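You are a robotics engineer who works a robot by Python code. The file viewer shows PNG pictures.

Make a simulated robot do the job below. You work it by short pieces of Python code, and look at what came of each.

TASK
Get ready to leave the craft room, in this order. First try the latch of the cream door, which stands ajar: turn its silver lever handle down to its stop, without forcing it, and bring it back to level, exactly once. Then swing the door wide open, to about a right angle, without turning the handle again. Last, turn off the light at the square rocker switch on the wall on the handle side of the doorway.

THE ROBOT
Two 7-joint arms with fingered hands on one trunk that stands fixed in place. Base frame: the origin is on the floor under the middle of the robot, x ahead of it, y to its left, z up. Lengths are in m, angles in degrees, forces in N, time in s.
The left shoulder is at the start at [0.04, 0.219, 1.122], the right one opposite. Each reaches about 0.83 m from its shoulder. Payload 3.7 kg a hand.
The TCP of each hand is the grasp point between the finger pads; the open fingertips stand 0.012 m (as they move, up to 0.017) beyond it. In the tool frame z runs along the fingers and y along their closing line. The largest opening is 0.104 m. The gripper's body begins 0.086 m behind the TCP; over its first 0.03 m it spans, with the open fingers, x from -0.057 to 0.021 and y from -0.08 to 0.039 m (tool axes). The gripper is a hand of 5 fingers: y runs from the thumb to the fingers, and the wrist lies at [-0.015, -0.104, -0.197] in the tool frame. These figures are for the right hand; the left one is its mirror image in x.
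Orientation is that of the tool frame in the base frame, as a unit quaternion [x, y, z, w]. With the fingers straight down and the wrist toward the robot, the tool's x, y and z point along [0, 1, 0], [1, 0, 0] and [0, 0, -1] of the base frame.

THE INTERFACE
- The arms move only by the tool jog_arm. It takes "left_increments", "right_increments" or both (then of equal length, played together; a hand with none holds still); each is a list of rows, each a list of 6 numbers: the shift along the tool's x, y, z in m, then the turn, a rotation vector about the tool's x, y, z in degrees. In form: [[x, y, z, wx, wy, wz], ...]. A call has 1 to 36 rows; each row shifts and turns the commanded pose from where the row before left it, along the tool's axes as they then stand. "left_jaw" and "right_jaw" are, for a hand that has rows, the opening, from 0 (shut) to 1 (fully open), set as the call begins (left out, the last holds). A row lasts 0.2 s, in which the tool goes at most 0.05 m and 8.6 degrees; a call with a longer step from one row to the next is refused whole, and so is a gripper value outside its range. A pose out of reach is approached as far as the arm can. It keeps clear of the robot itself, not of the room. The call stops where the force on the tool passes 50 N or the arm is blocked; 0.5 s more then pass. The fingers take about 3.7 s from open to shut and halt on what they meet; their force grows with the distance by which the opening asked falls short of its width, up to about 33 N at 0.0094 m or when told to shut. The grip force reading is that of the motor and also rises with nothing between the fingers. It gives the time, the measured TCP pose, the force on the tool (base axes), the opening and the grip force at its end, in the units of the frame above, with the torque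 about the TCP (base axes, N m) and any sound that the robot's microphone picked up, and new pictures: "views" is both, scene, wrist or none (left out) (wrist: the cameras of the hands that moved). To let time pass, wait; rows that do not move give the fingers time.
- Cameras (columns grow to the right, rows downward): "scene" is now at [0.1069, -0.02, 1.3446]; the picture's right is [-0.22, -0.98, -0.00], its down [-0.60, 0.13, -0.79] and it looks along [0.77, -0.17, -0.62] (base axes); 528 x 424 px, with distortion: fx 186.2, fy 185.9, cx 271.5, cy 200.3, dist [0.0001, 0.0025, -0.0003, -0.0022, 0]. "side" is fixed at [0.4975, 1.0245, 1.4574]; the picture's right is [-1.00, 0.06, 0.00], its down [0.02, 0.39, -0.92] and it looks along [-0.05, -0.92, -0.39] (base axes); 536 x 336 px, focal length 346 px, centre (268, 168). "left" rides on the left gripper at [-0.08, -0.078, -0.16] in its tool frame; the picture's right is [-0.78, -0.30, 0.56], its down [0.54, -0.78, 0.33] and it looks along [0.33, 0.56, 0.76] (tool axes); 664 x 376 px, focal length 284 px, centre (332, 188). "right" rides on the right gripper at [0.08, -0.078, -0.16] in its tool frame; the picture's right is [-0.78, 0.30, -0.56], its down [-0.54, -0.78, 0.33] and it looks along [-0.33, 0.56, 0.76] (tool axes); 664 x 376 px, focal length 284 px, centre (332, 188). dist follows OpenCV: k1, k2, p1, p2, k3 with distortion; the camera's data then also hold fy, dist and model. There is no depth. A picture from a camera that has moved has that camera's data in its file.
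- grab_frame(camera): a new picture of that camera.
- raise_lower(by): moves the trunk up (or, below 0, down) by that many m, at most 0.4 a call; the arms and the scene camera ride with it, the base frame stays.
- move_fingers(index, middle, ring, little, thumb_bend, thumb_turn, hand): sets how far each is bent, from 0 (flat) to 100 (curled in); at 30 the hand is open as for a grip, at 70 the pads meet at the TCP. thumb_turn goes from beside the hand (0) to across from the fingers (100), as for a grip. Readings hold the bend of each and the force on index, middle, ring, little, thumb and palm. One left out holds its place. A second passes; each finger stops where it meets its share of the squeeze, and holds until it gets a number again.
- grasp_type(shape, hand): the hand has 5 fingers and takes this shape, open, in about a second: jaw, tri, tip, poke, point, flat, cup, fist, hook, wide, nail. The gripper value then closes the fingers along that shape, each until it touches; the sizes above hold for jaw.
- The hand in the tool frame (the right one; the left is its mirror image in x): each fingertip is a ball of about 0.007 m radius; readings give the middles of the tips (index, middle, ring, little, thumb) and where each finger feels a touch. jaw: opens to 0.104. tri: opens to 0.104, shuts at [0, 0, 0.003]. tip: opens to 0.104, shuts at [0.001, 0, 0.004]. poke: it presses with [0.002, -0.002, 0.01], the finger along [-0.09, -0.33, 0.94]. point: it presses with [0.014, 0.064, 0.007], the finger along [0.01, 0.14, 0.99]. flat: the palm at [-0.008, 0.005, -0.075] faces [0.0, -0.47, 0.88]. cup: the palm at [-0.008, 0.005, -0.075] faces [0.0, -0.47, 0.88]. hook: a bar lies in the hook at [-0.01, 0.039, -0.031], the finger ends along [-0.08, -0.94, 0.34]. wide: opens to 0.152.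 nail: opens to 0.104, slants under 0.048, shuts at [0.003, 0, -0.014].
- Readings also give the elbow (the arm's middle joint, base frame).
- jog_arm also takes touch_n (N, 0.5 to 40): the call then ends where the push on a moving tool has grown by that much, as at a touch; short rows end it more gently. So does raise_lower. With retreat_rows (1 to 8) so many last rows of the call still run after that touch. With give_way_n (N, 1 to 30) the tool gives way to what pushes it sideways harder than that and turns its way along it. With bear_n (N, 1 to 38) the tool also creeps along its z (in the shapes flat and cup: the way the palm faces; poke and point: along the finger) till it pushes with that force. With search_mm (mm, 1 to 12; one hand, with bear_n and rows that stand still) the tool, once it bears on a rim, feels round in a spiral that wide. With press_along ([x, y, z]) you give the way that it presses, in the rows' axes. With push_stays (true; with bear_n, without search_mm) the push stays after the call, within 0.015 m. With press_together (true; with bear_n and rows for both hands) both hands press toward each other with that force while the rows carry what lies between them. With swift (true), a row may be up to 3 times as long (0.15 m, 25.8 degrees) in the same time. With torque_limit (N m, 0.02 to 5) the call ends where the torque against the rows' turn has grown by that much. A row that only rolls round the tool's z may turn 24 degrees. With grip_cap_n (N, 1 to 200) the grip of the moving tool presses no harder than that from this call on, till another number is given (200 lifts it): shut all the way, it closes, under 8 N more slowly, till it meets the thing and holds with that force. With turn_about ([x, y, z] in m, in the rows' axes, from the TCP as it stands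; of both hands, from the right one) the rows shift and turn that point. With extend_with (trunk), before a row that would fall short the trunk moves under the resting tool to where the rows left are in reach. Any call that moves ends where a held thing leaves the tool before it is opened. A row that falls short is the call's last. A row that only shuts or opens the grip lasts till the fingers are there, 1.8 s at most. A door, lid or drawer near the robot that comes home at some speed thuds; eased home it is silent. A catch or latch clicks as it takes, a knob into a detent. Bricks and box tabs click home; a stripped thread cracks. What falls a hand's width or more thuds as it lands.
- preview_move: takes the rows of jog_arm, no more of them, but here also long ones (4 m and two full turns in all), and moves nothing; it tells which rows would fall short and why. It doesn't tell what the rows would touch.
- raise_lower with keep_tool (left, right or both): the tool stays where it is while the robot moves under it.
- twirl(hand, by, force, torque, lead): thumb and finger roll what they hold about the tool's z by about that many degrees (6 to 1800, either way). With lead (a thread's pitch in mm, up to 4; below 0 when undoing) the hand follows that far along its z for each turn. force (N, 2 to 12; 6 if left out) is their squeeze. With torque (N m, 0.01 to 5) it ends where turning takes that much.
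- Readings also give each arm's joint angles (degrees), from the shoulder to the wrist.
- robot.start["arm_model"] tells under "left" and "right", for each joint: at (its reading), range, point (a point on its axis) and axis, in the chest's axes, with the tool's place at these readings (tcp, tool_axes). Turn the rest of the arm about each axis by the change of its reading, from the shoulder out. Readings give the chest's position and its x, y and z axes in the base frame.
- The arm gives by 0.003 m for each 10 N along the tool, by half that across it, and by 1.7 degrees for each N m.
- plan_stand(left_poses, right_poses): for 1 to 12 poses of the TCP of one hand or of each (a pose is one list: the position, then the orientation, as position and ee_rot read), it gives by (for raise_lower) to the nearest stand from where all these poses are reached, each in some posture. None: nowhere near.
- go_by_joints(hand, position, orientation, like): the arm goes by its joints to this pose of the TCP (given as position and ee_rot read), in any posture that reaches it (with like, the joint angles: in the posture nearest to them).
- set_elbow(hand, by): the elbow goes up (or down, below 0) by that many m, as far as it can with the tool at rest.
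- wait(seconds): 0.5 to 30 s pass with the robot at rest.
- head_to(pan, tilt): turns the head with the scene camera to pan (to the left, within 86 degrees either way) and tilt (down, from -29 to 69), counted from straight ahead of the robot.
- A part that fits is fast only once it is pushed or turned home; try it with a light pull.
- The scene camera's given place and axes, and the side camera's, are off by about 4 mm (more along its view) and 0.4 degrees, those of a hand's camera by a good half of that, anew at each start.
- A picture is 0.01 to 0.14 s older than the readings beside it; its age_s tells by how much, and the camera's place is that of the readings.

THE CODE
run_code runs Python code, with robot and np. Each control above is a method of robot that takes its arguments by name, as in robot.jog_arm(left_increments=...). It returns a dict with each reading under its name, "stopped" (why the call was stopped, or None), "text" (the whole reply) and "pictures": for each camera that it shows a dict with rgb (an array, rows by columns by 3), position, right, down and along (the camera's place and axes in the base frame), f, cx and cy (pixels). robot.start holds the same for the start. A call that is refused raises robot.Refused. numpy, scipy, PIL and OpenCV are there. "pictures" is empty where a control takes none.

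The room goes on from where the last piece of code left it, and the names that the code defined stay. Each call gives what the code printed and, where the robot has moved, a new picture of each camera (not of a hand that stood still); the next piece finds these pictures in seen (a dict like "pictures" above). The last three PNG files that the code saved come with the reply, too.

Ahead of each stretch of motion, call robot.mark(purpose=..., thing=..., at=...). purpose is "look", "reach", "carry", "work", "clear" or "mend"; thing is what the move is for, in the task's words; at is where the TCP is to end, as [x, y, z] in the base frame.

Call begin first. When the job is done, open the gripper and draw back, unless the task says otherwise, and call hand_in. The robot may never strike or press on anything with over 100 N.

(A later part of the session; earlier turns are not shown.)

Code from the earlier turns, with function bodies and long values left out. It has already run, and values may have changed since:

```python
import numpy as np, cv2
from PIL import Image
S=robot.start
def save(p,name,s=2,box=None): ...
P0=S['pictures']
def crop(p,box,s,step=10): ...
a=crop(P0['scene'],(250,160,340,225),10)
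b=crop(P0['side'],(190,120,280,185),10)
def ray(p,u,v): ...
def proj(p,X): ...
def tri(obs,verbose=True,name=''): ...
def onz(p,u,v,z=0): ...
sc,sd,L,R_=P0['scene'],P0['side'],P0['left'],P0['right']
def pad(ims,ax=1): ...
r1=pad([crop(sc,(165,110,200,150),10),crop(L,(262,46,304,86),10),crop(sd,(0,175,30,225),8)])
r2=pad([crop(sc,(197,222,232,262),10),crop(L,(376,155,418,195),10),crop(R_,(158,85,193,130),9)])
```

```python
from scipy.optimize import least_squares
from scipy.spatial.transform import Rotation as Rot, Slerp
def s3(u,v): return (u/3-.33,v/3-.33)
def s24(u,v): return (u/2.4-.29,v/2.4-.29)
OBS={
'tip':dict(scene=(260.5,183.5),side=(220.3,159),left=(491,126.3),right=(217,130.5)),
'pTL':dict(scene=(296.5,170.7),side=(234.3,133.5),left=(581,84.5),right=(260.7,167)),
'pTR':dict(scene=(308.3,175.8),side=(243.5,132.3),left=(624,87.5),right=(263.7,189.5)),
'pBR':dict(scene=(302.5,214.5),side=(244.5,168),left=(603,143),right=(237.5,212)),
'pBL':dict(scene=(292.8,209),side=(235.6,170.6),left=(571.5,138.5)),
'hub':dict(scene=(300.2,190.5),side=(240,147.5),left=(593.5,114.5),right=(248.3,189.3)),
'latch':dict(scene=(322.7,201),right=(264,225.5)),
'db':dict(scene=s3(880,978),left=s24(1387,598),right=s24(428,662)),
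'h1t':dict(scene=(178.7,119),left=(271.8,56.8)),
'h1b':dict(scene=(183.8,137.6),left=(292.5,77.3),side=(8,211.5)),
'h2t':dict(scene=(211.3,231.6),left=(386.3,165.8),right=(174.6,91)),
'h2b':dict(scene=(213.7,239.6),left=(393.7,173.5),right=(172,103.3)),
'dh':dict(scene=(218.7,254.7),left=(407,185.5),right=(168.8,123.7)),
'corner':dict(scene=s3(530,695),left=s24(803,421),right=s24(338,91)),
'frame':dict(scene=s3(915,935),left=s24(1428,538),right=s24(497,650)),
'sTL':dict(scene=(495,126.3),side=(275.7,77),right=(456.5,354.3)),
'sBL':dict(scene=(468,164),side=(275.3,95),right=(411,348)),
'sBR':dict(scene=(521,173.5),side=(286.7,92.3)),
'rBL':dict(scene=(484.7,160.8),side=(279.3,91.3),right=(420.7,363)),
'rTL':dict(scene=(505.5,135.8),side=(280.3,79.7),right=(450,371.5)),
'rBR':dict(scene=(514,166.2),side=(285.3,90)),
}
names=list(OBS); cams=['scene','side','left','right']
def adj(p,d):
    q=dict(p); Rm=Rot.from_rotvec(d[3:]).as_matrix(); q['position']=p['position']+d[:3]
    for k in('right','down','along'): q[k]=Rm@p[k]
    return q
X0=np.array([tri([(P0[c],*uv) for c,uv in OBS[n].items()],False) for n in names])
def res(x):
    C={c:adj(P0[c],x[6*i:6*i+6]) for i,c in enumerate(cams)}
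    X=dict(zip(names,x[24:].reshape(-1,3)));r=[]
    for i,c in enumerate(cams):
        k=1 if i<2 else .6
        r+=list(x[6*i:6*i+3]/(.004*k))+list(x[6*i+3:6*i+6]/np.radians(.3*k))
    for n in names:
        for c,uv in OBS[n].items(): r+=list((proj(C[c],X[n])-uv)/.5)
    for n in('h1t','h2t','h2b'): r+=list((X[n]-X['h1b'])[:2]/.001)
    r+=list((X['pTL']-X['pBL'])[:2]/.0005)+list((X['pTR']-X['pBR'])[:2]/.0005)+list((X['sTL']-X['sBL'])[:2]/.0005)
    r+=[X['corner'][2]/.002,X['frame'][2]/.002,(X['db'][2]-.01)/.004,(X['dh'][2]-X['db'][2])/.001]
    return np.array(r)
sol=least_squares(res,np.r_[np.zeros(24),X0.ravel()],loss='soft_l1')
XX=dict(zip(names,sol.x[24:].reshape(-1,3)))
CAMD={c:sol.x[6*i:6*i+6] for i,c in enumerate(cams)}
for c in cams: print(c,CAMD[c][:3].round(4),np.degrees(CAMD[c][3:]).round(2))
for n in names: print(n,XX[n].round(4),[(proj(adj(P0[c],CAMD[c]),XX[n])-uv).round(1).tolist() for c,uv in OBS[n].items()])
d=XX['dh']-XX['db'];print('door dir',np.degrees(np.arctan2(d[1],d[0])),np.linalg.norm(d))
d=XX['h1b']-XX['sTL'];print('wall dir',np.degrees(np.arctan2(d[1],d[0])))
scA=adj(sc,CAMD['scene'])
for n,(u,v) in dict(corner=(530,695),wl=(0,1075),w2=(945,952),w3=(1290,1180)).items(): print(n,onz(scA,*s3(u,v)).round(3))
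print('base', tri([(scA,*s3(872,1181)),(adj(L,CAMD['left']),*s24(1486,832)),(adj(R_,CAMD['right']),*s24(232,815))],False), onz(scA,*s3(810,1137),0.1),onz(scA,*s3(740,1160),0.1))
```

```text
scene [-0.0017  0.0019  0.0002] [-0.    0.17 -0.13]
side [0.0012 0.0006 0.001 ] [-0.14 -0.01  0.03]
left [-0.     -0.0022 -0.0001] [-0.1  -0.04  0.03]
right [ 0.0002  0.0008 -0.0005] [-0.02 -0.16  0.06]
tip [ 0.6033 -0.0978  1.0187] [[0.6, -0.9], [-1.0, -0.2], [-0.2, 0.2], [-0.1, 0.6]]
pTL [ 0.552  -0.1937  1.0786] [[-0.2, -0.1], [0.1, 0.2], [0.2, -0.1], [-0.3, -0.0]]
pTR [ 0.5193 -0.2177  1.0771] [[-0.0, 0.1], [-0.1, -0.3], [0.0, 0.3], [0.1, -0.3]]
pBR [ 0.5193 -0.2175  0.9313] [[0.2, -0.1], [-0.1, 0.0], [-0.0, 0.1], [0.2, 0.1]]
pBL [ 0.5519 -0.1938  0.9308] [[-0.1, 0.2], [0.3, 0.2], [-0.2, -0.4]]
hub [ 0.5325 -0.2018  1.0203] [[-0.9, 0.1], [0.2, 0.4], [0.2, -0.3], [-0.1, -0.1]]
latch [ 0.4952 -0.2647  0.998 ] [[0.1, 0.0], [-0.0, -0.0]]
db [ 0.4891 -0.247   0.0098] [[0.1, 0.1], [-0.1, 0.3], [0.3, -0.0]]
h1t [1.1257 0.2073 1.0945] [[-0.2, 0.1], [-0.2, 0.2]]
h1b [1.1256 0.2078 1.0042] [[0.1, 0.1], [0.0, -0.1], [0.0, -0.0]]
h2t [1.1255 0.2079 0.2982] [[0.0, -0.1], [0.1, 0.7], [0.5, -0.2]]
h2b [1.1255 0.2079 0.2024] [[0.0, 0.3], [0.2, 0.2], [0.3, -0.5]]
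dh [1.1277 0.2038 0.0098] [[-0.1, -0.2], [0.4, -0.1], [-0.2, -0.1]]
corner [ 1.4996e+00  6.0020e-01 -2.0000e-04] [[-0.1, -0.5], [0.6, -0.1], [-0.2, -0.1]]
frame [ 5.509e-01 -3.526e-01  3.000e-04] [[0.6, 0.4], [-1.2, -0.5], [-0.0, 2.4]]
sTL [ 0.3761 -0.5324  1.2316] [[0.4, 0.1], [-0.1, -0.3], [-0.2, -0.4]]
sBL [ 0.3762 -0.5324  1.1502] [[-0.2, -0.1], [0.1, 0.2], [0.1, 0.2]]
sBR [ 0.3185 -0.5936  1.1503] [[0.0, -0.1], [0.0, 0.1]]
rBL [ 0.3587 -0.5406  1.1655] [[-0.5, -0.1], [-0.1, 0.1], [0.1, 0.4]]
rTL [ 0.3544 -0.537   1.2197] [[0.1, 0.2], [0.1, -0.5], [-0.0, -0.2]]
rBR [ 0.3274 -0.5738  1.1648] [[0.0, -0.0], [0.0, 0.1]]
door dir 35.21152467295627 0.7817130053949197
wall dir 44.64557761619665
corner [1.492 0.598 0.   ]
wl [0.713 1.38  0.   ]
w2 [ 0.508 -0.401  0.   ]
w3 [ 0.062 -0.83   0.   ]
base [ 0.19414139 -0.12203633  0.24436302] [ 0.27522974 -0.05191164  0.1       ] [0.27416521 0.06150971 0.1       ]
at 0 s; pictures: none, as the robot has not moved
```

```python
AM=S['arm_model']
def fk(hand,q,chest=None):
    m=AM[hand]; Rm=np.eye(3); t=np.zeros(3); pts=[]
    for i in range(7):
        p=np.array(m['point'][i]);a=np.array(m['axis'][i]);a/=np.linalg.norm(a)
        pts.append(Rm@p+t)
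        Ri=Rot.from_rotvec(a*np.radians(q[i]-m['at'][i])).as_matrix()
        t=t+Rm@(p-Ri@p); Rm=Rm@Ri
    c=np.array(S['chest position'] if chest is None else chest)
    return Rm@np.array(m['tcp'])+t+c, Rm@np.array(m['tool_axes']).T, np.array(pts)+c
def ik(hand,p,Rm,q0,w=0.002,chest=None):
    rg=np.array(AM[hand]['range']); q0=np.clip(q0,rg[:,0]+.1,rg[:,1]-.1); mid=rg.mean(1); half=(rg[:,1]-rg[:,0])/2
    def f(q):
        a,b,_=fk(hand,q,chest)
        return np.r_[(a-p)*10,Rot.from_matrix(b@Rm.T).as_rotvec()*2,w*np.radians(q-q0)*10,w*3*((q-mid)/half)**3]
    s=least_squares(f,q0,bounds=(rg[:,0],rg[:,1]))
    a,b,pts=fk(hand,s.x,chest)
    return s.x,np.linalg.norm(a-p),np.degrees(Rot.from_matrix(b@Rm.T).magnitude()),pts
def Rz(a): return Rot.from_euler('z',a,degrees=True).as_matrix()
def ori(head,tilt=0,roll=0):
    h,t=np.radians([head,tilt])
    z=np.array([np.cos(h)*np.cos(t),np.sin(h)*np.cos(t),-np.sin(t)]); x=np.array([-np.sin(h),np.cos(h),0]); y=np.cross(z,x)
    return np.c_[x,y,z]@Rz(roll)
def rows_from(p0,R0,poses):
    rows=[]
    for p,Rm in poses:
        rows.append([float(v) for v in np.r_[R0.T@(p-p0),np.degrees(Rot.from_matrix(R0.T@Rm).as_rotvec())]]);p0,R0=p,Rm
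    return rows
def pose(r,h): return np.array(r[h+'_position']),Rot.from_quat(r[h+'_ee_rot']).as_matrix()
H=np.array([1.1255,0.2078,0]); A0=35.2; WALL=44.7; PHI0=WALL-A0
u0=np.array([np.cos(np.radians(A0)),np.sin(np.radians(A0)),0]); n0=np.array([-u0[1],u0[0],0]); Z=np.array([0,0,1.])
E0=np.array([0.4891,-0.247,0])
HUB=E0+0.0615*u0+0.056*n0+1.0195*Z
def swing(p,Rm,d): Q=Rz(-d); return H+Q@(p-H),Q@Rm
def turn(p,Rm,th): Q=Rot.from_rotvec(n0*np.radians(th)).as_matrix(); return HUB+Q@(p-HUB),Q@Rm
pL,RL=pose(S,'left');pR,RR=pose(S,'right')
for tilt in (10,25):
    Rg=ori(A0-90,tilt); pg=HUB+0.065*u0+0.005*Rg[:,2]
    q=np.array(S['left_joint angles'])
    sl=Slerp([0,1],Rot.from_matrix([RL,Rg])); pp=pg-0.07*Rg[:,2]
    for s in np.linspace(0,1,13)[1:]:
        q,e1,e2,pts=ik('left',pL+(pp-pL)*s,sl(s).as_matrix(),q)
        if round(s*12)%3==0: print('app',q.round(),round(e1,3),round(e2,1),pts[3].round(2),pts[5].round(2))
    q,e1,e2,pts=ik('left',pg,Rg,q);print('grasp',pg.round(3),q.round(),round(e1,3),pts[3].round(2),pts[5].round(2))
    for th in(15,30,45,60,30,0):
        a=turn(pg,Rg,th);q,e1,e2,pts=ik('left',*a,q);print('turn',th,a[0].round(3),q.round(),round(e1,3),pts[3].round(2),pts[5].round(2))
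    for d in(10,20,30,40,45,50,55):
        a=swing(pg,Rg,d);q,e1,e2,pts=ik('left',*a,q);print('swing',d,a[0].round(3),q.round(),round(e1,3),round(e2,1),pts[3].round(2),pts[5].round(2))
r=robot.preview_move(left_increments=rows_from(pL,RL,[(pp,Rg),(pg,Rg),turn(pg,Rg,25),turn(pg,Rg,50),turn(pg,Rg,25),(pg,Rg)]+[swing(pg,Rg,d) for d in(10,20,30,35,40,45,50)]))
print(r)
```

```text
app [122.  33. -69. 108.  78. -89.  69.] 0.0 0.0 [0.27 0.38 1.27] [0.29 0.11 1.4 ]
app [103.  40. -73. 127.  45. -66.  79.] 0.0 0.0 [0.29 0.41 1.18] [0.3  0.13 1.26]
app [ 72.  40. -73. 125.  -5. -41.  87.] 0.0 0.0 [0.29 0.41 1.05] [0.34 0.13 1.11]
app [ 30.  15. -38. 101. -40.  11.  76.] 0.0 0.0 [0.21 0.29 0.86] [0.41 0.11 0.96]
grasp [ 0.563 -0.132  1.019] [ 33.   2. -36.  85. -41.  16.  70.] 0.0 [0.23 0.22 0.87] [0.45 0.05 0.95]
turn 15 [ 0.561 -0.134  1.002] [ 29.  -0. -35.  86. -37.  11.  74.] 0.0 [0.21 0.2  0.85] [0.44 0.04 0.93]
turn 30 [ 0.556 -0.138  0.986] [ 25.  -3. -34.  87. -32.   5.  78.] 0.0 [0.19 0.19 0.84] [0.42 0.02 0.92]
turn 45 [ 0.547 -0.144  0.973] [ 20.  -7. -34.  90. -28.  -2.  82.] 0.0 [0.16 0.17 0.83] [0.39 0.01 0.91]
turn 60 [ 0.536 -0.152  0.963] [ 16. -10. -33.  93. -24.  -9.  86.] 0.0 [0.14 0.15 0.83] [ 0.37 -0.01  0.92]
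turn 30 [ 0.556 -0.138  0.986] [ 25.  -3. -34.  87. -32.   5.  78.] 0.0 [0.19 0.19 0.84] [0.42 0.02 0.92]
turn 0 [ 0.563 -0.132  1.019] [ 34.   2. -37.  85. -40.  16.  69.] 0.0 [0.23 0.22 0.87] [0.45 0.05 0.95]
swing 10 [ 0.513 -0.03   1.019] [ 30.  22. -34.  97. -33.  27.  79.] 0.0 0.0 [0.2  0.33 0.87] [0.44 0.17 0.95]
swing 20 [0.481 0.081 1.019] [ 26.  36. -25.  96. -23.  48.  85.] 0.0 0.0 [0.17 0.4  0.89] [0.44 0.29 0.95]
swing 30 [0.468 0.194 1.019] [ 30.  44. -22.  80. -16.  75.  91.] 0.0 0.0 [0.17 0.43 0.93] [0.46 0.41 0.95]
swing 40 [0.476 0.309 1.019] [ 48.  42. -25.  43. -16. 109.  98.] 0.0 0.0 [0.23 0.43 0.97] [0.51 0.52 0.95]
swing 45 [0.487 0.365 1.019] [ 58.  47. -48.  32.  -0. 115.  95.] 0.019 6.7 [0.24 0.44 1.01] [0.5  0.56 0.96]
swing 50 [0.503 0.42  1.019] [ 58.  49. -46.  28.  -0. 115.  99.] 0.049 16.2 [0.23 0.45 1.02] [0.48 0.6  0.96]
swing 55 [0.524 0.473 1.019] [ 59.  50. -44.  23.  -0. 115. 104.] 0.081 25.8 [0.23 0.45 1.02] [0.46 0.62 0.97]
app [123.  31. -70. 103.  82. -90.  65.] 0.0 0.0 [0.27 0.37 1.28] [0.3  0.11 1.42]
app [107.  37. -72. 120.  58. -68.  71.] 0.0 0.0 [0.29 0.4  1.2 ] [0.31 0.12 1.3 ]
app [ 84.  39. -74. 123.  22. -44.  74.] 0.0 0.0 [0.3 0.4 1.1] [0.35 0.12 1.17]
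app [ 55.  30. -62. 107. -10. -11.  70.] 0.0 0.0 [0.28 0.36 0.97] [0.41 0.11 1.04]
grasp [ 0.563 -0.132  1.017] [ 53.  18. -61.  92. -14.  -6.  67.] 0.0 [0.29 0.3  0.94] [0.45 0.06 1.01]
turn 15 [ 0.561 -0.134  1.001] [ 48.  16. -57.  92. -10.  -7.  72.] 0.0 [0.28 0.29 0.92] [0.44 0.06 0.99]
turn 30 [ 0.555 -0.138  0.985] [ 43.  13. -54.  92.  -6.  -9.  77.] 0.0 [0.26 0.28 0.9 ] [0.43 0.05 0.97]
turn 45 [ 0.546 -0.144  0.972] [ 37.  10. -51.  92.  -2. -12.  82.] 0.0 [0.24 0.26 0.88] [0.42 0.04 0.95]
turn 60 [ 0.535 -0.152  0.962] [ 32.   7. -47.  93.   2. -15.  87.] 0.0 [0.22 0.24 0.86] [0.4  0.03 0.94]
turn 30 [ 0.555 -0.138  0.985] [ 43.  13. -54.  92.  -6.  -9.  77.] 0.0 [0.26 0.28 0.9 ] [0.43 0.05 0.97]
turn 0 [ 0.563 -0.132  1.017] [ 53.  18. -61.  92. -14.  -6.  68.] 0.0 [0.29 0.3  0.95] [0.45 0.06 1.01]
swing 10 [ 0.512 -0.029  1.017] [ 52.  39. -61. 104.  -9.  10.  74.] 0.0 0.0 [0.25 0.41 0.97] [0.43 0.18 1.01]
swing 20 [0.481 0.081 1.017] [ 50.  55. -57. 101.  -5.  37.  77.] 0.0 0.0 [0.2  0.47 1.  ] [0.44 0.3  1.01]
swing 30 [0.468 0.195 1.017] [ 52.  61. -56.  84.  -3.  68.  82.] 0.0 0.0 [0.18 0.49 1.03] [0.46 0.42 1.01]
swing 40 [0.476 0.309 1.017] [ 62.  53. -59.  47.  -6. 105.  88.] 0.0 0.0 [0.23 0.46 1.04] [0.51 0.53 1.01]
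swing 45 [0.487 0.365 1.017] [ 71.  52. -73.  33.  -0. 115.  87.] 0.017 5.9 [0.24 0.46 1.06] [0.51 0.57 1.01]
swing 50 [0.503 0.42  1.017] [ 73.  54. -74.  30.  -0. 115.  87.] 0.046 16.1 [0.23 0.47 1.07] [0.49 0.61 1.02]
swing 55 [0.524 0.474 1.017] [ 75.  56. -76.  26.  -0. 115.  87.] 0.078 26.3 [0.23 0.47 1.07] [0.47 0.64 1.04]
{'stopped': None, 'text': 'left hand would fall short: row 12, 13 (row 12: joint 6 at its end (1 is at the shoulder); short by 0.034 m and 2.0 degrees; no clear posture reaches the last pose from here; with extend_with the robot looks for a place from which the rows are in reach)\nleft fingertips at the last pose, as now bent (base frame): [[0.49, 0.397, 1.07], [0.506, 0.391, 1.071], [0.524, 0.39, 1.073], [0.543, 0.404, 1.079], [0.509, 0.444, 0.965]]', 'left hand would fall short': 'row 12, 13 (row 12: joint 6 at its end (1 is at the shoulder); short by 0.034 m and 2.0 degrees; no clear posture reaches the last pose from here; with extend_with the robot looks for a place from which the rows are in reach)', 'left fingertips at the last pose, as now bent (base frame)': [[0.49, 0.397, 1.07], [0.506, 0.391, 1.071], [0.524, 0.39, 1.073], [0.543, 0.404, 1.079], [0.509, 0.444, 0.965]], 'pictures': {}}
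at 0 s; pictures: scene, side
```

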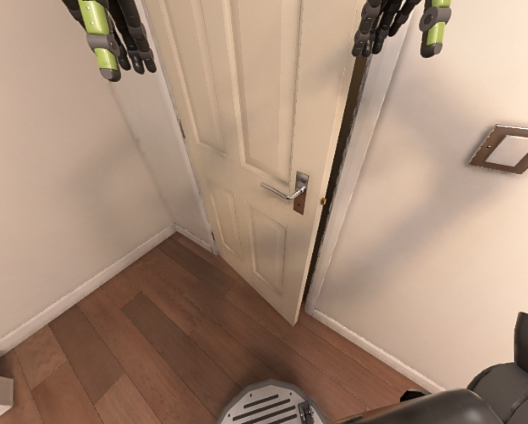

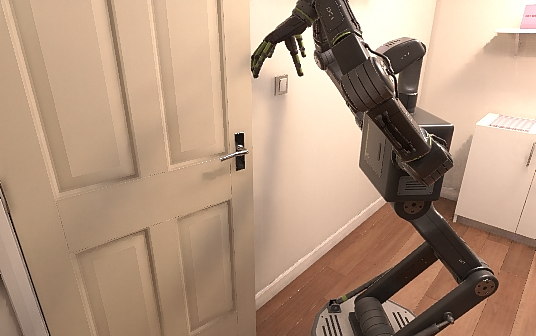

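```python
from scipy.interpolate import CubicSpline, PchipInterpolator
from scipy.spatial.transform import RotationSpline
def Ry(a): return Rot.from_euler('y',a,degrees=True).as_matrix()
def path(wps,dmax=0.035,amax=6.5,n=None):
    ps=np.array([w[0] for w in wps]); Rs=Rot.from_matrix([w[1] for w in wps])
    seg=[max(np.linalg.norm(ps[i+1]-ps[i])/dmax,np.degrees((Rs[i].inv()*Rs[i+1]).magnitude())/amax,1e-3) for i in range(len(wps)-1)]
    t=np.r_[0,np.cumsum(seg)]
    cs=CubicSpline(t,ps,bc_type='natural'); rs=RotationSpline(t,Rs) if len(wps)>2 else Slerp(t,Rs)
    n=n or int(np.ceil(t[-1]))+3
    w=np.minimum(1,np.minimum(np.arange(1,n+1),np.arange(n,0,-1))/3.5); s=np.minimum(np.cumsum(w)/w.sum()*t[-1],t[-1])
    return [(cs(a),rs(a).as_matrix()) for a in s]
Rg=ori(A0-90,15)@Ry(20); pg=HUB+0.062*u0+0.007*Rg[:,2]
print(Rg.round(2),pg)
pp=pg-0.065*Rg[:,2]
app=path([(pL,RL),(pp,Rg)]); print(len(app))
q=np.array(S['left_joint angles'])
for a in app+[(pg,Rg)]: q,e1,e2,pts=ik('left',*a,q)
print(q.round(),pts[3],pts[5])
for d in(10,20,30,40,45,48,50):
    a=swing(pg,Rg,d);q,e1,e2,pts=ik('left',*a,q);print('swing',d,a[0].round(3),q.round(),round(e1,3),round(e2,1),pts[3].round(2),pts[5].round(2))
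pe,Re=swing(pg,Rg,46)
around=[(pe-0.045*Re[:,2]+[-0.02,0,0],Re),(np.array([.36,.45,.99]),ori(-65,15)),(np.array([.27,.37,.92]),ori(-50,20)),(np.array([.29,.25,.87]),ori(-25,25)),(np.array([.42,.23,.86]),ori(10,25))]
def back(r,phi,z,off=0):
    a=np.radians(WALL-phi); u=np.array([np.cos(a),np.sin(a),0]); n=np.array([-u[1],u[0],0])
    return H-r*u-(0.040+off)*n+z*Z
push=[(back(.71,phi,.87,o),ori(h,25)) for phi,h,o in((60,15,.04),(70,25,.03),(80,35,.02),(90,42,.012))]
for a in [(pe,Re)]+around+push:
    q,e1,e2,pts=ik('left',*a,q);print(a[0].round(3),q.round(),round(e1,3),round(e2,1),pts[3].round(2),pts[5].round(2))
r=robot.preview_move(left_increments=rows_from(pL,RL,[(pp,Rg),(pg,Rg),turn(pg,Rg,25),turn(pg,Rg,50),turn(pg,Rg,25),(pg,Rg)]+[swing(pg,Rg,d) for d in(10,20,30,35,40,46)]+around+push))
print(r['text'])
```

```text
[[ 0.58  0.15  0.8 ]
 [ 0.81 -0.21 -0.54]
 [ 0.09  0.97 -0.24]] [ 0.56335603 -0.13386234  1.01779753]
16
[  75.   16. -101.   95.  -55.  -57.  120.] [0.33974712 0.2860665  1.03873954] [0.39812437 0.00779574 0.96624459]
swing 10 [ 0.513 -0.031  1.018] [  78.   39. -105.  111.  -72.  -49.  137.] 0.0 0.0 [0.29 0.4  1.06] [0.37 0.14 0.97]
swing 20 [0.48  0.079 1.018] [  95.   55. -128.  113.  -99.  -55.  172.] 0.0 0.0 [0.23 0.47 1.13] [0.37 0.27 0.97]
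swing 30 [0.468 0.193 1.018] [ 105.   64. -147.  113. -107.  -69.  172.] 0.029 16.6 [0.19 0.5  1.14] [0.34 0.35 0.94]
swing 40 [0.475 0.307 1.018] [  98.   67. -147.   98. -117.  -86.  172.] 0.063 35.4 [0.17 0.51 1.12] [0.35 0.43 0.9 ]
swing 45 [0.486 0.364 1.018] [  95.   66. -147.   85. -121.  -97.  172.] 0.079 44.2 [0.18 0.5  1.11] [0.36 0.48 0.89]
swing 48 [0.495 0.397 1.018] [  92.   65. -147.   76. -123. -103.  172.] 0.09 49.1 [0.19 0.5  1.11] [0.37 0.52 0.88]
swing 50 [0.502 0.419 1.018] [  91.   64. -147.   70. -125. -107.  172.] 0.098 52.2 [0.19 0.5  1.11] [0.38 0.54 0.89]
[0.489 0.375 1.018] [  94.   66. -147.   82. -121.  -99.  172.] 0.083 45.9 [0.18 0.5  1.11] [0.37 0.49 0.88]
[0.462 0.418 1.029] [  91.   68. -147.   75. -127. -109.  172.] 0.093 48.6 [0.17 0.51 1.11] [0.35 0.54 0.88]
[0.36 0.45 0.99] [  81.   80. -147.   83. -127. -113.  172.] 0.084 38.8 [0.1  0.53 1.09] [0.23 0.56 0.83]
[0.27 0.37 0.92] [ -59.  119.  -38.  105. -118. -115.  172.] 0.008 3.3 [0.17 0.5  1.18] [0.13 0.54 0.89]
[0.29 0.25 0.87] [ -43.   86.  -33.  129. -112.  -72.  148.] 0.0 0.0 [0.03 0.53 1.08] [0.09 0.36 0.86]
[0.42 0.23 0.86] [-11.  44. -40. 126. -82. -63. 100.] 0.0 0.0 [0.01 0.43 0.88] [0.2  0.21 0.85]
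[0.42  0.318 0.87 ] [-17.  56. -31. 126. -76. -67. 109.] 0.0 0.0 [0.   0.48 0.94] [0.2  0.27 0.86]
[0.454 0.448 0.87 ] [-18.  64. -20. 114. -66. -66. 120.] 0.0 0.0 [0.01 0.5  0.98] [0.25 0.37 0.86]
[0.511 0.569 0.87 ] [ -4.  61. -18.  93. -61. -55. 123.] 0.0 0.0 [0.05 0.49 0.96] [0.32 0.45 0.86]
[0.589 0.676 0.87 ] [ 25.  51. -25.  56. -73. -40. 131.] 0.0 0.0 [0.14 0.46 0.94] [0.41 0.54 0.86]
left hand would fall short: row 9, 10, 11, 12, 13, 14, 15, 16 (row 9: joint 3, 7 at its end (1 is at the shoulder); short by 0.107 m and 10.0 degrees; another posture of the arm reaches the last pose; with extend_with the robot looks for a place from which the rows are in reach)
left fingertips at the last pose, as now bent (base frame): [[0.613, 0.691, 0.923], [0.602, 0.704, 0.923], [0.589, 0.715, 0.926], [0.565, 0.713, 0.931], [0.571, 0.661, 0.817]]
at 0 s; pictures: scene, side
```

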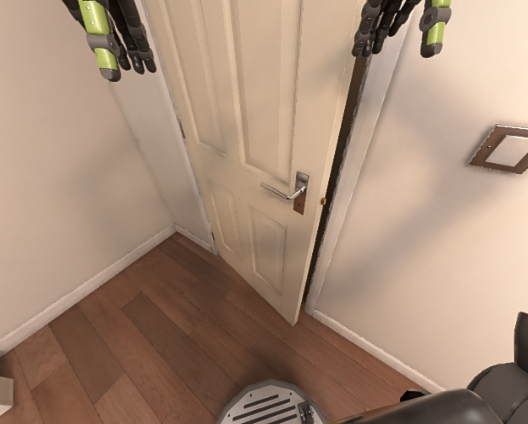

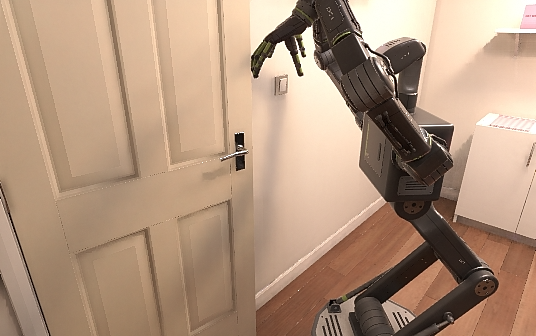

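```python
def plan(tilt,yaw,D):
    Rg=ori(A0-90,tilt)@Ry(yaw); pg=HUB+0.062*u0+0.006*Rg[:,2]; pp=pg-0.065*Rg[:,2]
    pe,Re=swing(pg,Rg,D)
    around=[(pe-0.04*Re[:,2]+[-0.02,0,0],Re),(np.array([.36,.44,1.0]),ori(-65,tilt)),(np.array([.27,.37,.92]),ori(-50,tilt+5)),(np.array([.29,.25,.86]),ori(-25,tilt+5)),(np.array([.42,.23,.85]),ori(10,30))]
    push=[(back(.71,phi,.87,o),ori(h,30)) for phi,h,o in((60,15,.04),(70,25,.03),(80,35,.02),(90,42,.012))]
    return [(pp,Rg),(pg,Rg),turn(pg,Rg,25),turn(pg,Rg,50),turn(pg,Rg,25),(pg,Rg)]+[swing(pg,Rg,d) for d in(10,20,30,35,40,D)]+around+push
for tilt in(22,28,34,40):
    for yaw in(10,20):
        r=robot.preview_move(left_increments=rows_from(pL,RL,plan(tilt,yaw,42 if yaw==10 else 45)))
        print(tilt,yaw,r['text'].split('\n')[0][:200])
```

```text
22 10 every row is in reach
22 20 left hand would fall short: row 9, 10, 11, 12, 13, 14, 15, 16 (row 9: joint 7 at its end (1 is at the shoulder); short by 0.112 m and 10.0 degrees; another posture of the arm reaches the last pose; wi
28 10 every row is in reach
28 20 left hand would fall short: row 9, 10, 11, 12, 13, 14, 15, 16 (row 9: joint 7 at its end (1 is at the shoulder); short by 0.111 m and 10.0 degrees; another posture of the arm reaches the last pose; wi
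34 10 every row is in reach
34 20 every row is in reach
40 10 every row is in reach
40 20 every row is in reach
at 0 s; pictures: scene, side
```

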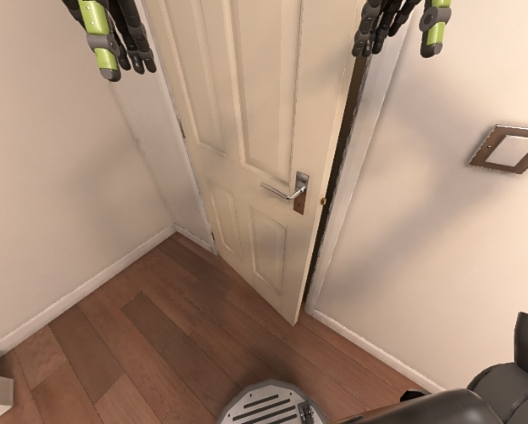

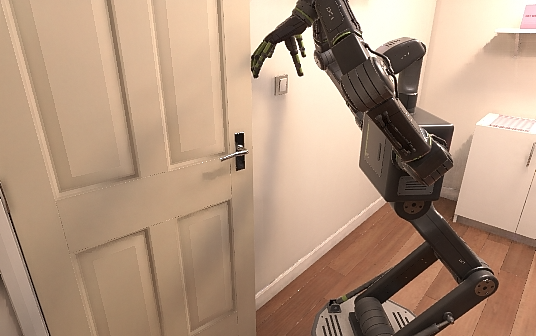

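```python
Rg=ori(A0-90,32)@Ry(12); pg=HUB+0.064*u0+0.005*Rg[:,2]; pp=pg-0.06*Rg[:,2]
app=path([(pL,RL),(pp,Rg)])
print(robot.preview_move(left_increments=rows_from(pL,RL,app+plan(32,12,42)[1:]))['text'].split('\n')[0])
def show(r,h='left'):
    print('t',r['t'],'stopped',r['stopped'])
    for k in r:
        if k.startswith(h) and 'fingertips' not in k: print('  ',k,r[k])
    for k in r:
        if not k.startswith(('left','right')) and k not in('t','stopped','text','pictures','chest axes','head pan, tilt','trunk travel left (down, up)'): print('  ',k,r[k])
robot.mark(purpose='reach',thing='silver lever handle',at=[float(v) for v in pg])
r=robot.jog_arm(left_increments=rows_from(pL,RL,app),left_jaw=0.55,views='both')
show(r); print(pp,Rot.from_matrix(Rg).as_quat())
cmdL=(pp,Rg)
def overlay(p,pts,s=2,name=None):
    im=cv2.resize(p['rgb'],None,fx=s,fy=s,interpolation=cv2.INTER_CUBIC).copy()
    for X in pts:
        if (np.array(X)-p['position'])@p['along']<=0.02: continue
        u,v=(proj(p,X)+.5)*s
        if abs(u)<1e4 and abs(v)<1e4: cv2.circle(im,(int(u),int(v)),3,(255,0,0),1)
    if name: Image.fromarray(im).save(name)
    return im
model=[HUB+u0*a for a in(0,.03,.064,.09,.117)]+[HUB-n0*a for a in(.025,.049)]+[XX[k] for k in('pTL','pTR','pBL','pBR')]
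P1=r['pictures']; overlay(P1['left'],model,2.4,'a.png');
```

```text
every row is in reach
t 4.2 stopped None
   left_position [0.5237, -0.0969, 1.0507]
   left_ee_rot [0.814, 0.31, 0.234, 0.432]
   left_wrist_force [0.5, 0.3, -0.5]
   left_ft_torque [0.0, 0.02, -0.03]
   left_grip_width 0.0571
   left_grip_force 0.0
   left_shape jaw
   left_bend [48.0, 48.0, 48.0, 48.0, 48.0, 100.0]
   left_finger forces [0.1, 0.0, 0.0, 0.0, 0.0, 0.0]
   left_joint angles [74.5, 29.1, -83.1, 113.3, -15.8, -37.5, 83.1]
   left_elbow [0.3176, 0.3568, 1.046]
   left joints allow a turn about the tool's z of [250.0, -120.0]
   chest position [0.0018, -0.001, 1.1205]
[ 0.52372851 -0.09820829  1.04800866] [0.81378934 0.31131421 0.23293201 0.43194103]
at 4 s; pictures: scene, left, side, a.png
```

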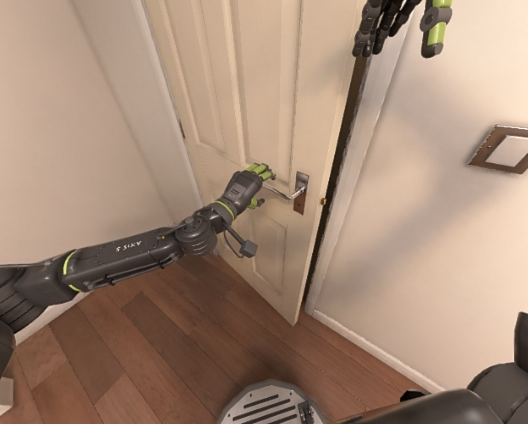

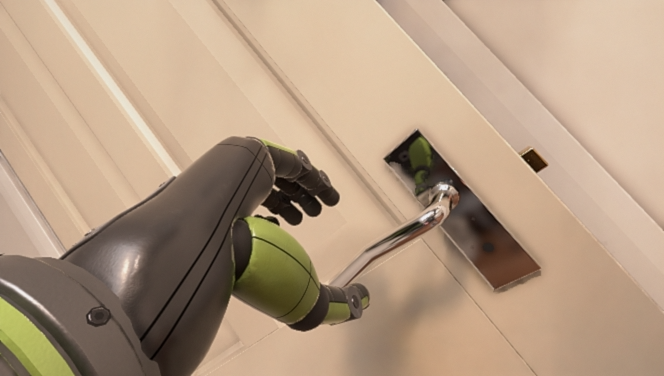

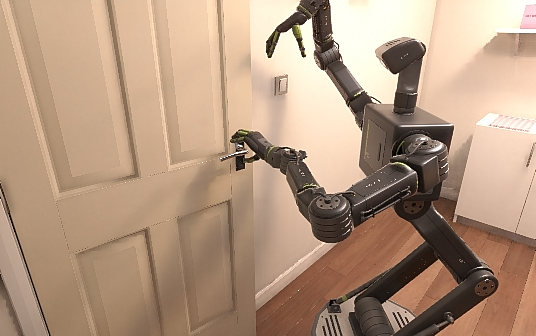

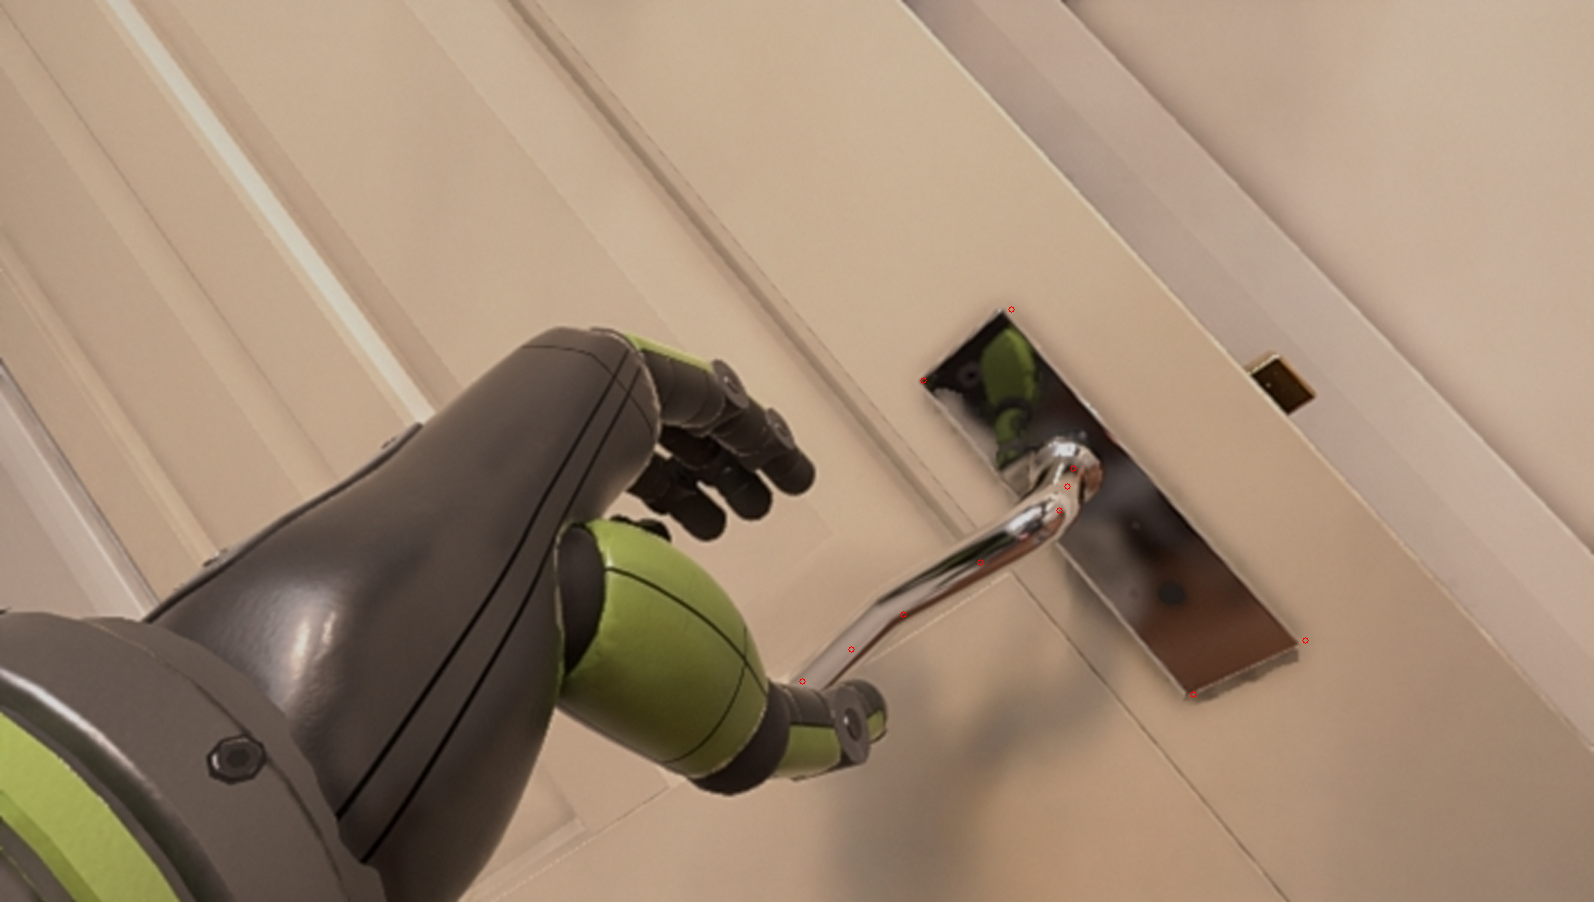

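```python
LA=adj(L,CAMD['left']);RA=adj(R_,CAMD['right']);sdA=adj(sd,CAMD['side'])
def adjcam(p,c):
    B0=np.c_[P0[c]['right'],P0[c]['down'],P0[c]['along']];B1=np.c_[p['right'],p['down'],p['along']];Q=B1@B0.T
    return adj(p,np.r_[Q@CAMD[c][:3],Q@CAMD[c][3:]])
L1=adjcam(P1['left'],'left')
def loc(X): d=X-HUB; return np.array([d@u0,d@n0,d[2]]).round(4)
print(loc(tri([(L1,*s24(889,609)),(LA,527,134),(RA,217.8,156)],name='kink')))
print(loc(tri([(L1,*s24(1070,470)),(LA,593.5,114.5),(RA,248.3,189.3)],name='hub')))
for k,uv in dict(pTL=(921,381),pTR=(1002,311),pBL=(1187,693),pBR=(1297,644)).items():
    print(loc(tri([(L1,*s24(*uv))]+[(adj(P0[c],CAMD[c]),*w) for c,w in OBS[k].items() if c in('left','right')],name=k)))
print(seen['left']['position'],P1['left']['position'])
p,Rm=pose(r,'left')
for D in(40,42,44):
    pl=[(pg,Rg)]+[turn(pg,Rg,a) for a in(15,30,45,30,15,0)]+[swing(pg,Rg,d) for d in np.linspace(0,D,19)[1:]]+plan(32,12,D)[12:]
    print(robot.preview_move(left_increments=rows_from(p,Rm,pl))['text'].split('\n')[0])
print(robot.preview_move(left_increments=[[0]*6])['text']); print((np.array(r['left_fingertips'])@Rm.T+p).round(4))
```

```text
kink [ 0.5558 -0.126   1.0241] [[-1.2, 0.7], [0.3, 0.1], [0.4, 0.3]]
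[0.0628 0.0045 0.0046]
hub [ 0.532  -0.2024  1.0201] [[-1.6, 1.1], [0.9, -0.2], [-0.0, 0.4]]
[-0.0007 -0.0442  0.0006]
pTL [ 0.5519 -0.1943  1.0785] [[-0.8, 0.7], [0.8, -0.3], [-0.1, 0.2]]
[ 0.0202 -0.0491  0.059 ]
pTR [ 0.5189 -0.2174  1.078 ] [[0.4, -0.1], [0.2, 0.2], [0.1, -0.4]]
[-0.0201 -0.049   0.0585]
pBL [ 0.5501 -0.1933  0.9326] [[-0.5, 0.4], [0.4, -0.0]]
[ 0.0193 -0.0473 -0.0869]
pBR [ 0.5193 -0.2173  0.9314] [[-0.2, -0.1], [-0.2, 0.2], [0.1, 0.1]]
[-0.0197 -0.0491 -0.0881]
[ 0.3421 -0.0323  1.0586] [ 0.3421 -0.0323  1.0586]
every row is in reach
every row is in reach
every row is in reach
every row is in reach
left fingertips at the last pose, as now bent (base frame): [[0.532, -0.119, 1.077], [0.544, -0.107, 1.079], [0.553, -0.094, 1.084], [0.556, -0.077, 1.089], [0.514, -0.083, 1.018]]
[[ 0.5337 -0.1183  1.0767]
 [ 0.5448 -0.1071  1.08  ]
 [ 0.5535 -0.0938  1.0849]
 [ 0.5572 -0.077   1.09  ]
 [ 0.5146 -0.0828  1.0187]]
at 4 s; pictures: scene, side
```

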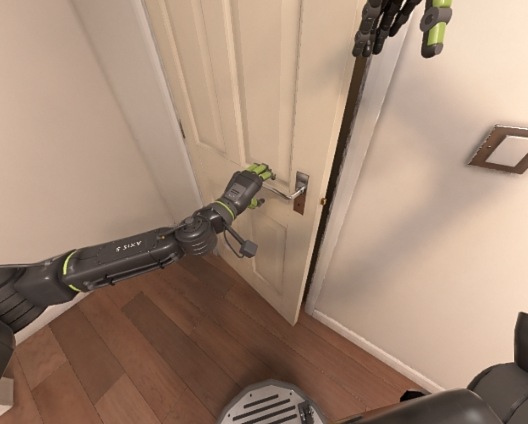

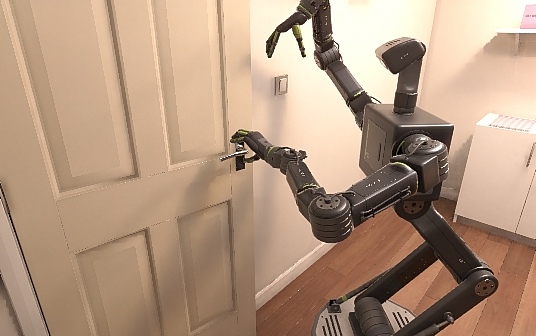

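```python
HUB=HUB+0.0005*Z
pg=HUB+0.068*u0+0.004*n0+0.003*Z+0.004*Rg[:,2]
r=robot.jog_arm(left_increments=rows_from(*cmdL,path([cmdL,(pg,Rg)],n=5)),left_jaw=0.36); cmdL=(pg,Rg)
show(r);print(pg)
if r['stopped'] is None and np.linalg.norm(np.array(r['left_position'])-pg)<0.004:
    r=robot.jog_arm(left_increments=[[0]*6],left_jaw=0,views='both'); show(r); print(r['left_fingertips'])
    save(r['pictures']['left'],'a.png',2.4)
g=robot.grab_frame(camera='right'); print(g.keys())
```

```text
t 5.6 stopped None
   left_position [0.5619, -0.1248, 1.0229]
   left_ee_rot [0.815, 0.309, 0.234, 0.43]
   left_wrist_force [-0.3, 0.2, 0.9]
   left_ft_torque [-0.01, 0.0, 0.01]
   left_grip_width 0.0382
   left_grip_force 0.0
   left_shape jaw
   left_bend [56.0, 56.0, 55.0, 56.0, 55.0, 100.0]
   left_finger forces [0.0, 0.1, 0.0, 0.0, 0.1, 0.0]
   left_joint angles [70.4, 22.5, -81.3, 101.1, -21.1, -31.1, 84.1]
   left_elbow [0.3252, 0.3224, 1.0259]
   left joints allow a turn about the tool's z of [250.0, -110.0]
   chest position [0.0024, -0.0015, 1.123]
[ 0.56292654 -0.12555527  1.02092664]
t 8.3 stopped None
   left_position [0.5621, -0.1259, 1.0226]
   left_ee_rot [0.815, 0.309, 0.238, 0.429]
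   left_wrist_force [-2.6, -0.7, -1.3]
   left_mean force [-0.2, -0.16, -0.11]
   left_ft_torque [0.07, -0.31, 0.11]
   left_grip_width 0.0054
   left_grip_force 32.9
   left_shape jaw
   left_bend [71.0, 69.0, 70.0, 71.0, 65.0, 100.0]
   left_finger forces [12.2, 7.1, 9.2, 0.0, 31.3, 0.1]
   left_touch [[-0.0082, 0.0039, -0.0025], [0.0106, 0.004, 0.0024], [0.0269, 0.0034, 0.0014], None, [-0.0009, -0.0107, -0.0018]]
   left_joint angles [70.3, 22.5, -81.3, 101.2, -21.5, -31.3, 83.9]
   left_elbow [0.3252, 0.3224, 1.0259]
   left joints allow a turn about the tool's z of [250.0, -110.0]
   chest position [0.0029, -0.0016, 1.1229]
[[-0.0084, 0.005, 0.0022], [0.0103, 0.0088, 0.0031], [0.028, 0.0073, 0.0004], [0.0414, 0.0068, -0.0127], [-0.0013, -0.0125, 0.0026]]
dict_keys(['stopped', 'text', 'taken', 'pictures'])
at 8 s; pictures: scene, left, side, a.png
```

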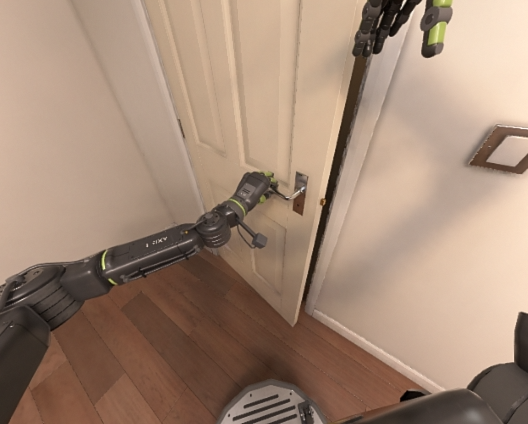

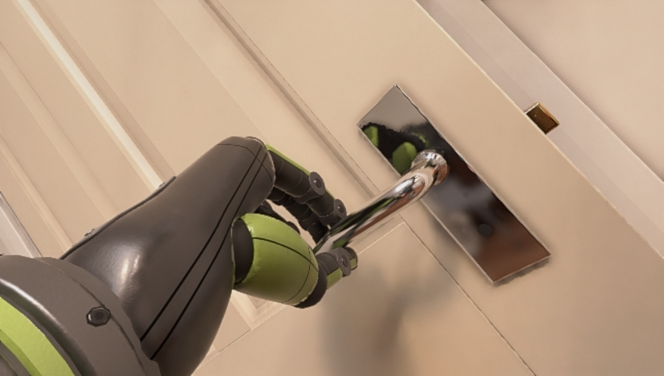

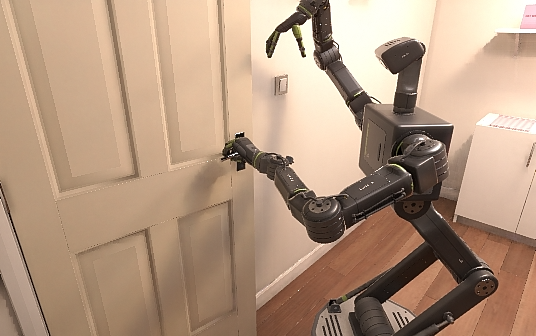

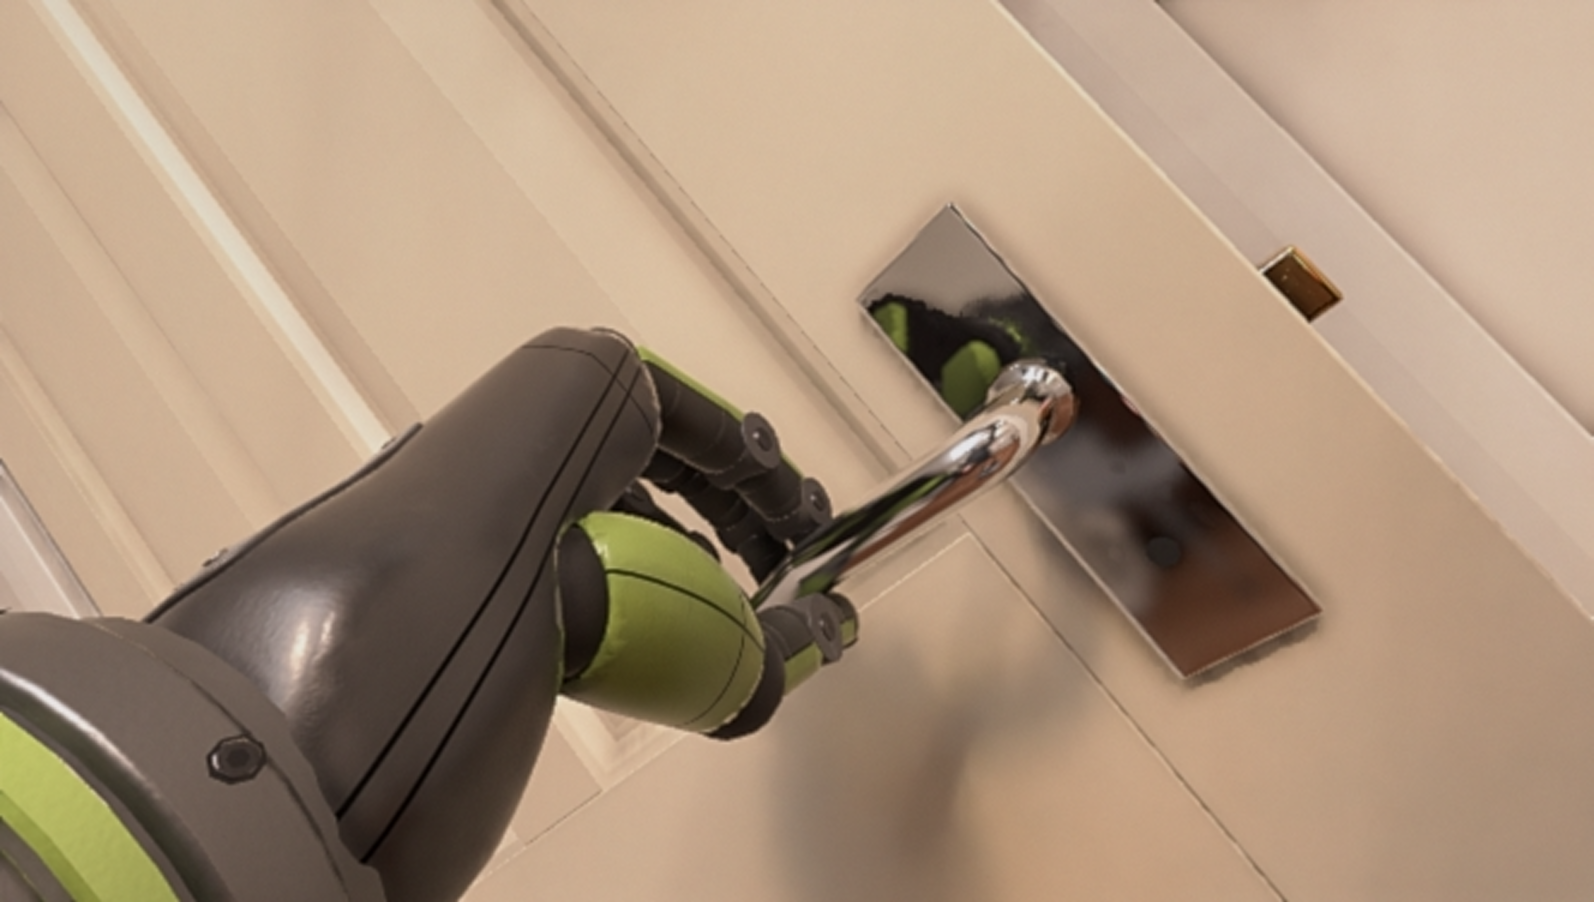

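```python
P2=r['pictures']; pgm,Rgm=pose(r,'left')
def lever_state(r):
    p,Rm=pose(r,'left');F=np.array(r['left_wrist_force']);T=np.array(r['left_ft_torque'])
    d=p-HUB;d0=pgm-HUB
    ang=np.degrees(np.arctan2(-d[2],d@u0)-np.arctan2(-d0[2],d0@u0))
    rot=np.degrees(Rot.from_matrix(Rm@Rgm.T).as_rotvec())@n0
    rad=(d-n0*(d@n0));rad/=np.linalg.norm(rad);tan=np.cross(n0,rad)
    tau=n0@(T+np.cross(d,F))
    print(f"t {r['t']} pos-angle {ang:.1f} rot {rot:.1f} torque {tau:.2f} F tan {F@tan:.1f} rad {F@rad:.1f} n {F@n0:.1f}",r['left_finger forces'],r['left_grip_width'],r['stopped'],[ (k,r[k]) for k in r if 'sound' in k or 'heard' in k])
    return ang,tau
robot.mark(purpose='work',thing='silver lever handle',at=[float(v) for v in turn(pg,Rg,40)[0]])
ps=[turn(pg,Rg,a) for a in(2,5,9,13,17,21,24)]
r=robot.jog_arm(left_increments=rows_from(*cmdL,ps),touch_n=22,views='both'); cmdL=ps[-1]
lever_state(r); show(r); print(r['left_fingertips'])
save(r['pictures']['left'],'a.png',2.4)
g=robot.grab_frame(camera='right')['pictures']['right']; Image.fromarray(crop(g,(160,90,300,245),6)).save('b.png')
```

```text
t 10.2 pos-angle 23.1 rot 23.7 torque -0.42 F tan 1.5 rad -2.4 n 0.6 [2.6, 4.4, 6.7, 8.4, 31.0, 0.0] 0.0013 None []
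t 10.2 stopped None
   left_position [0.5562, -0.1289, 0.9965]
   left_ee_rot [0.785, 0.4, 0.059, 0.468]
   left_wrist_force [-2.6, -1.1, -0.6]
   left_ft_torque [0.16, -0.52, -0.04]
   left_grip_width 0.0013
   left_grip_force 32.9
   left_shape jaw
   left_bend [72.0, 72.0, 68.0, 70.0, 67.0, 100.0]
   left_finger forces [2.6, 4.4, 6.7, 8.4, 31.0, 0.0]
   left_touch [[-0.0062, 0.005, -0.0139], [0.0097, 0.0008, -0.0028], [0.0292, 0.0055, -0.0008], [0.044, 0.006, -0.0068], [0.0001, -0.0065, -0.0081]]
   left_joint angles [63.9, 21.8, -76.3, 99.7, -14.2, -29.8, 95.1]
   left_elbow [0.3134, 0.3188, 0.9956]
   left joints allow a turn about the tool's z of [310.0, -130.0]
   chest position [0.0022, -0.0017, 1.1228]
[[-0.0058, -0.0004, 0.0009], [0.0096, 0.001, 0.0017], [0.0283, 0.0083, 0.001], [0.0422, 0.0073, -0.0121], [0.0008, -0.0067, 0.0011]]
at 10 s; pictures: scene, left, side, a.png, b.png
```

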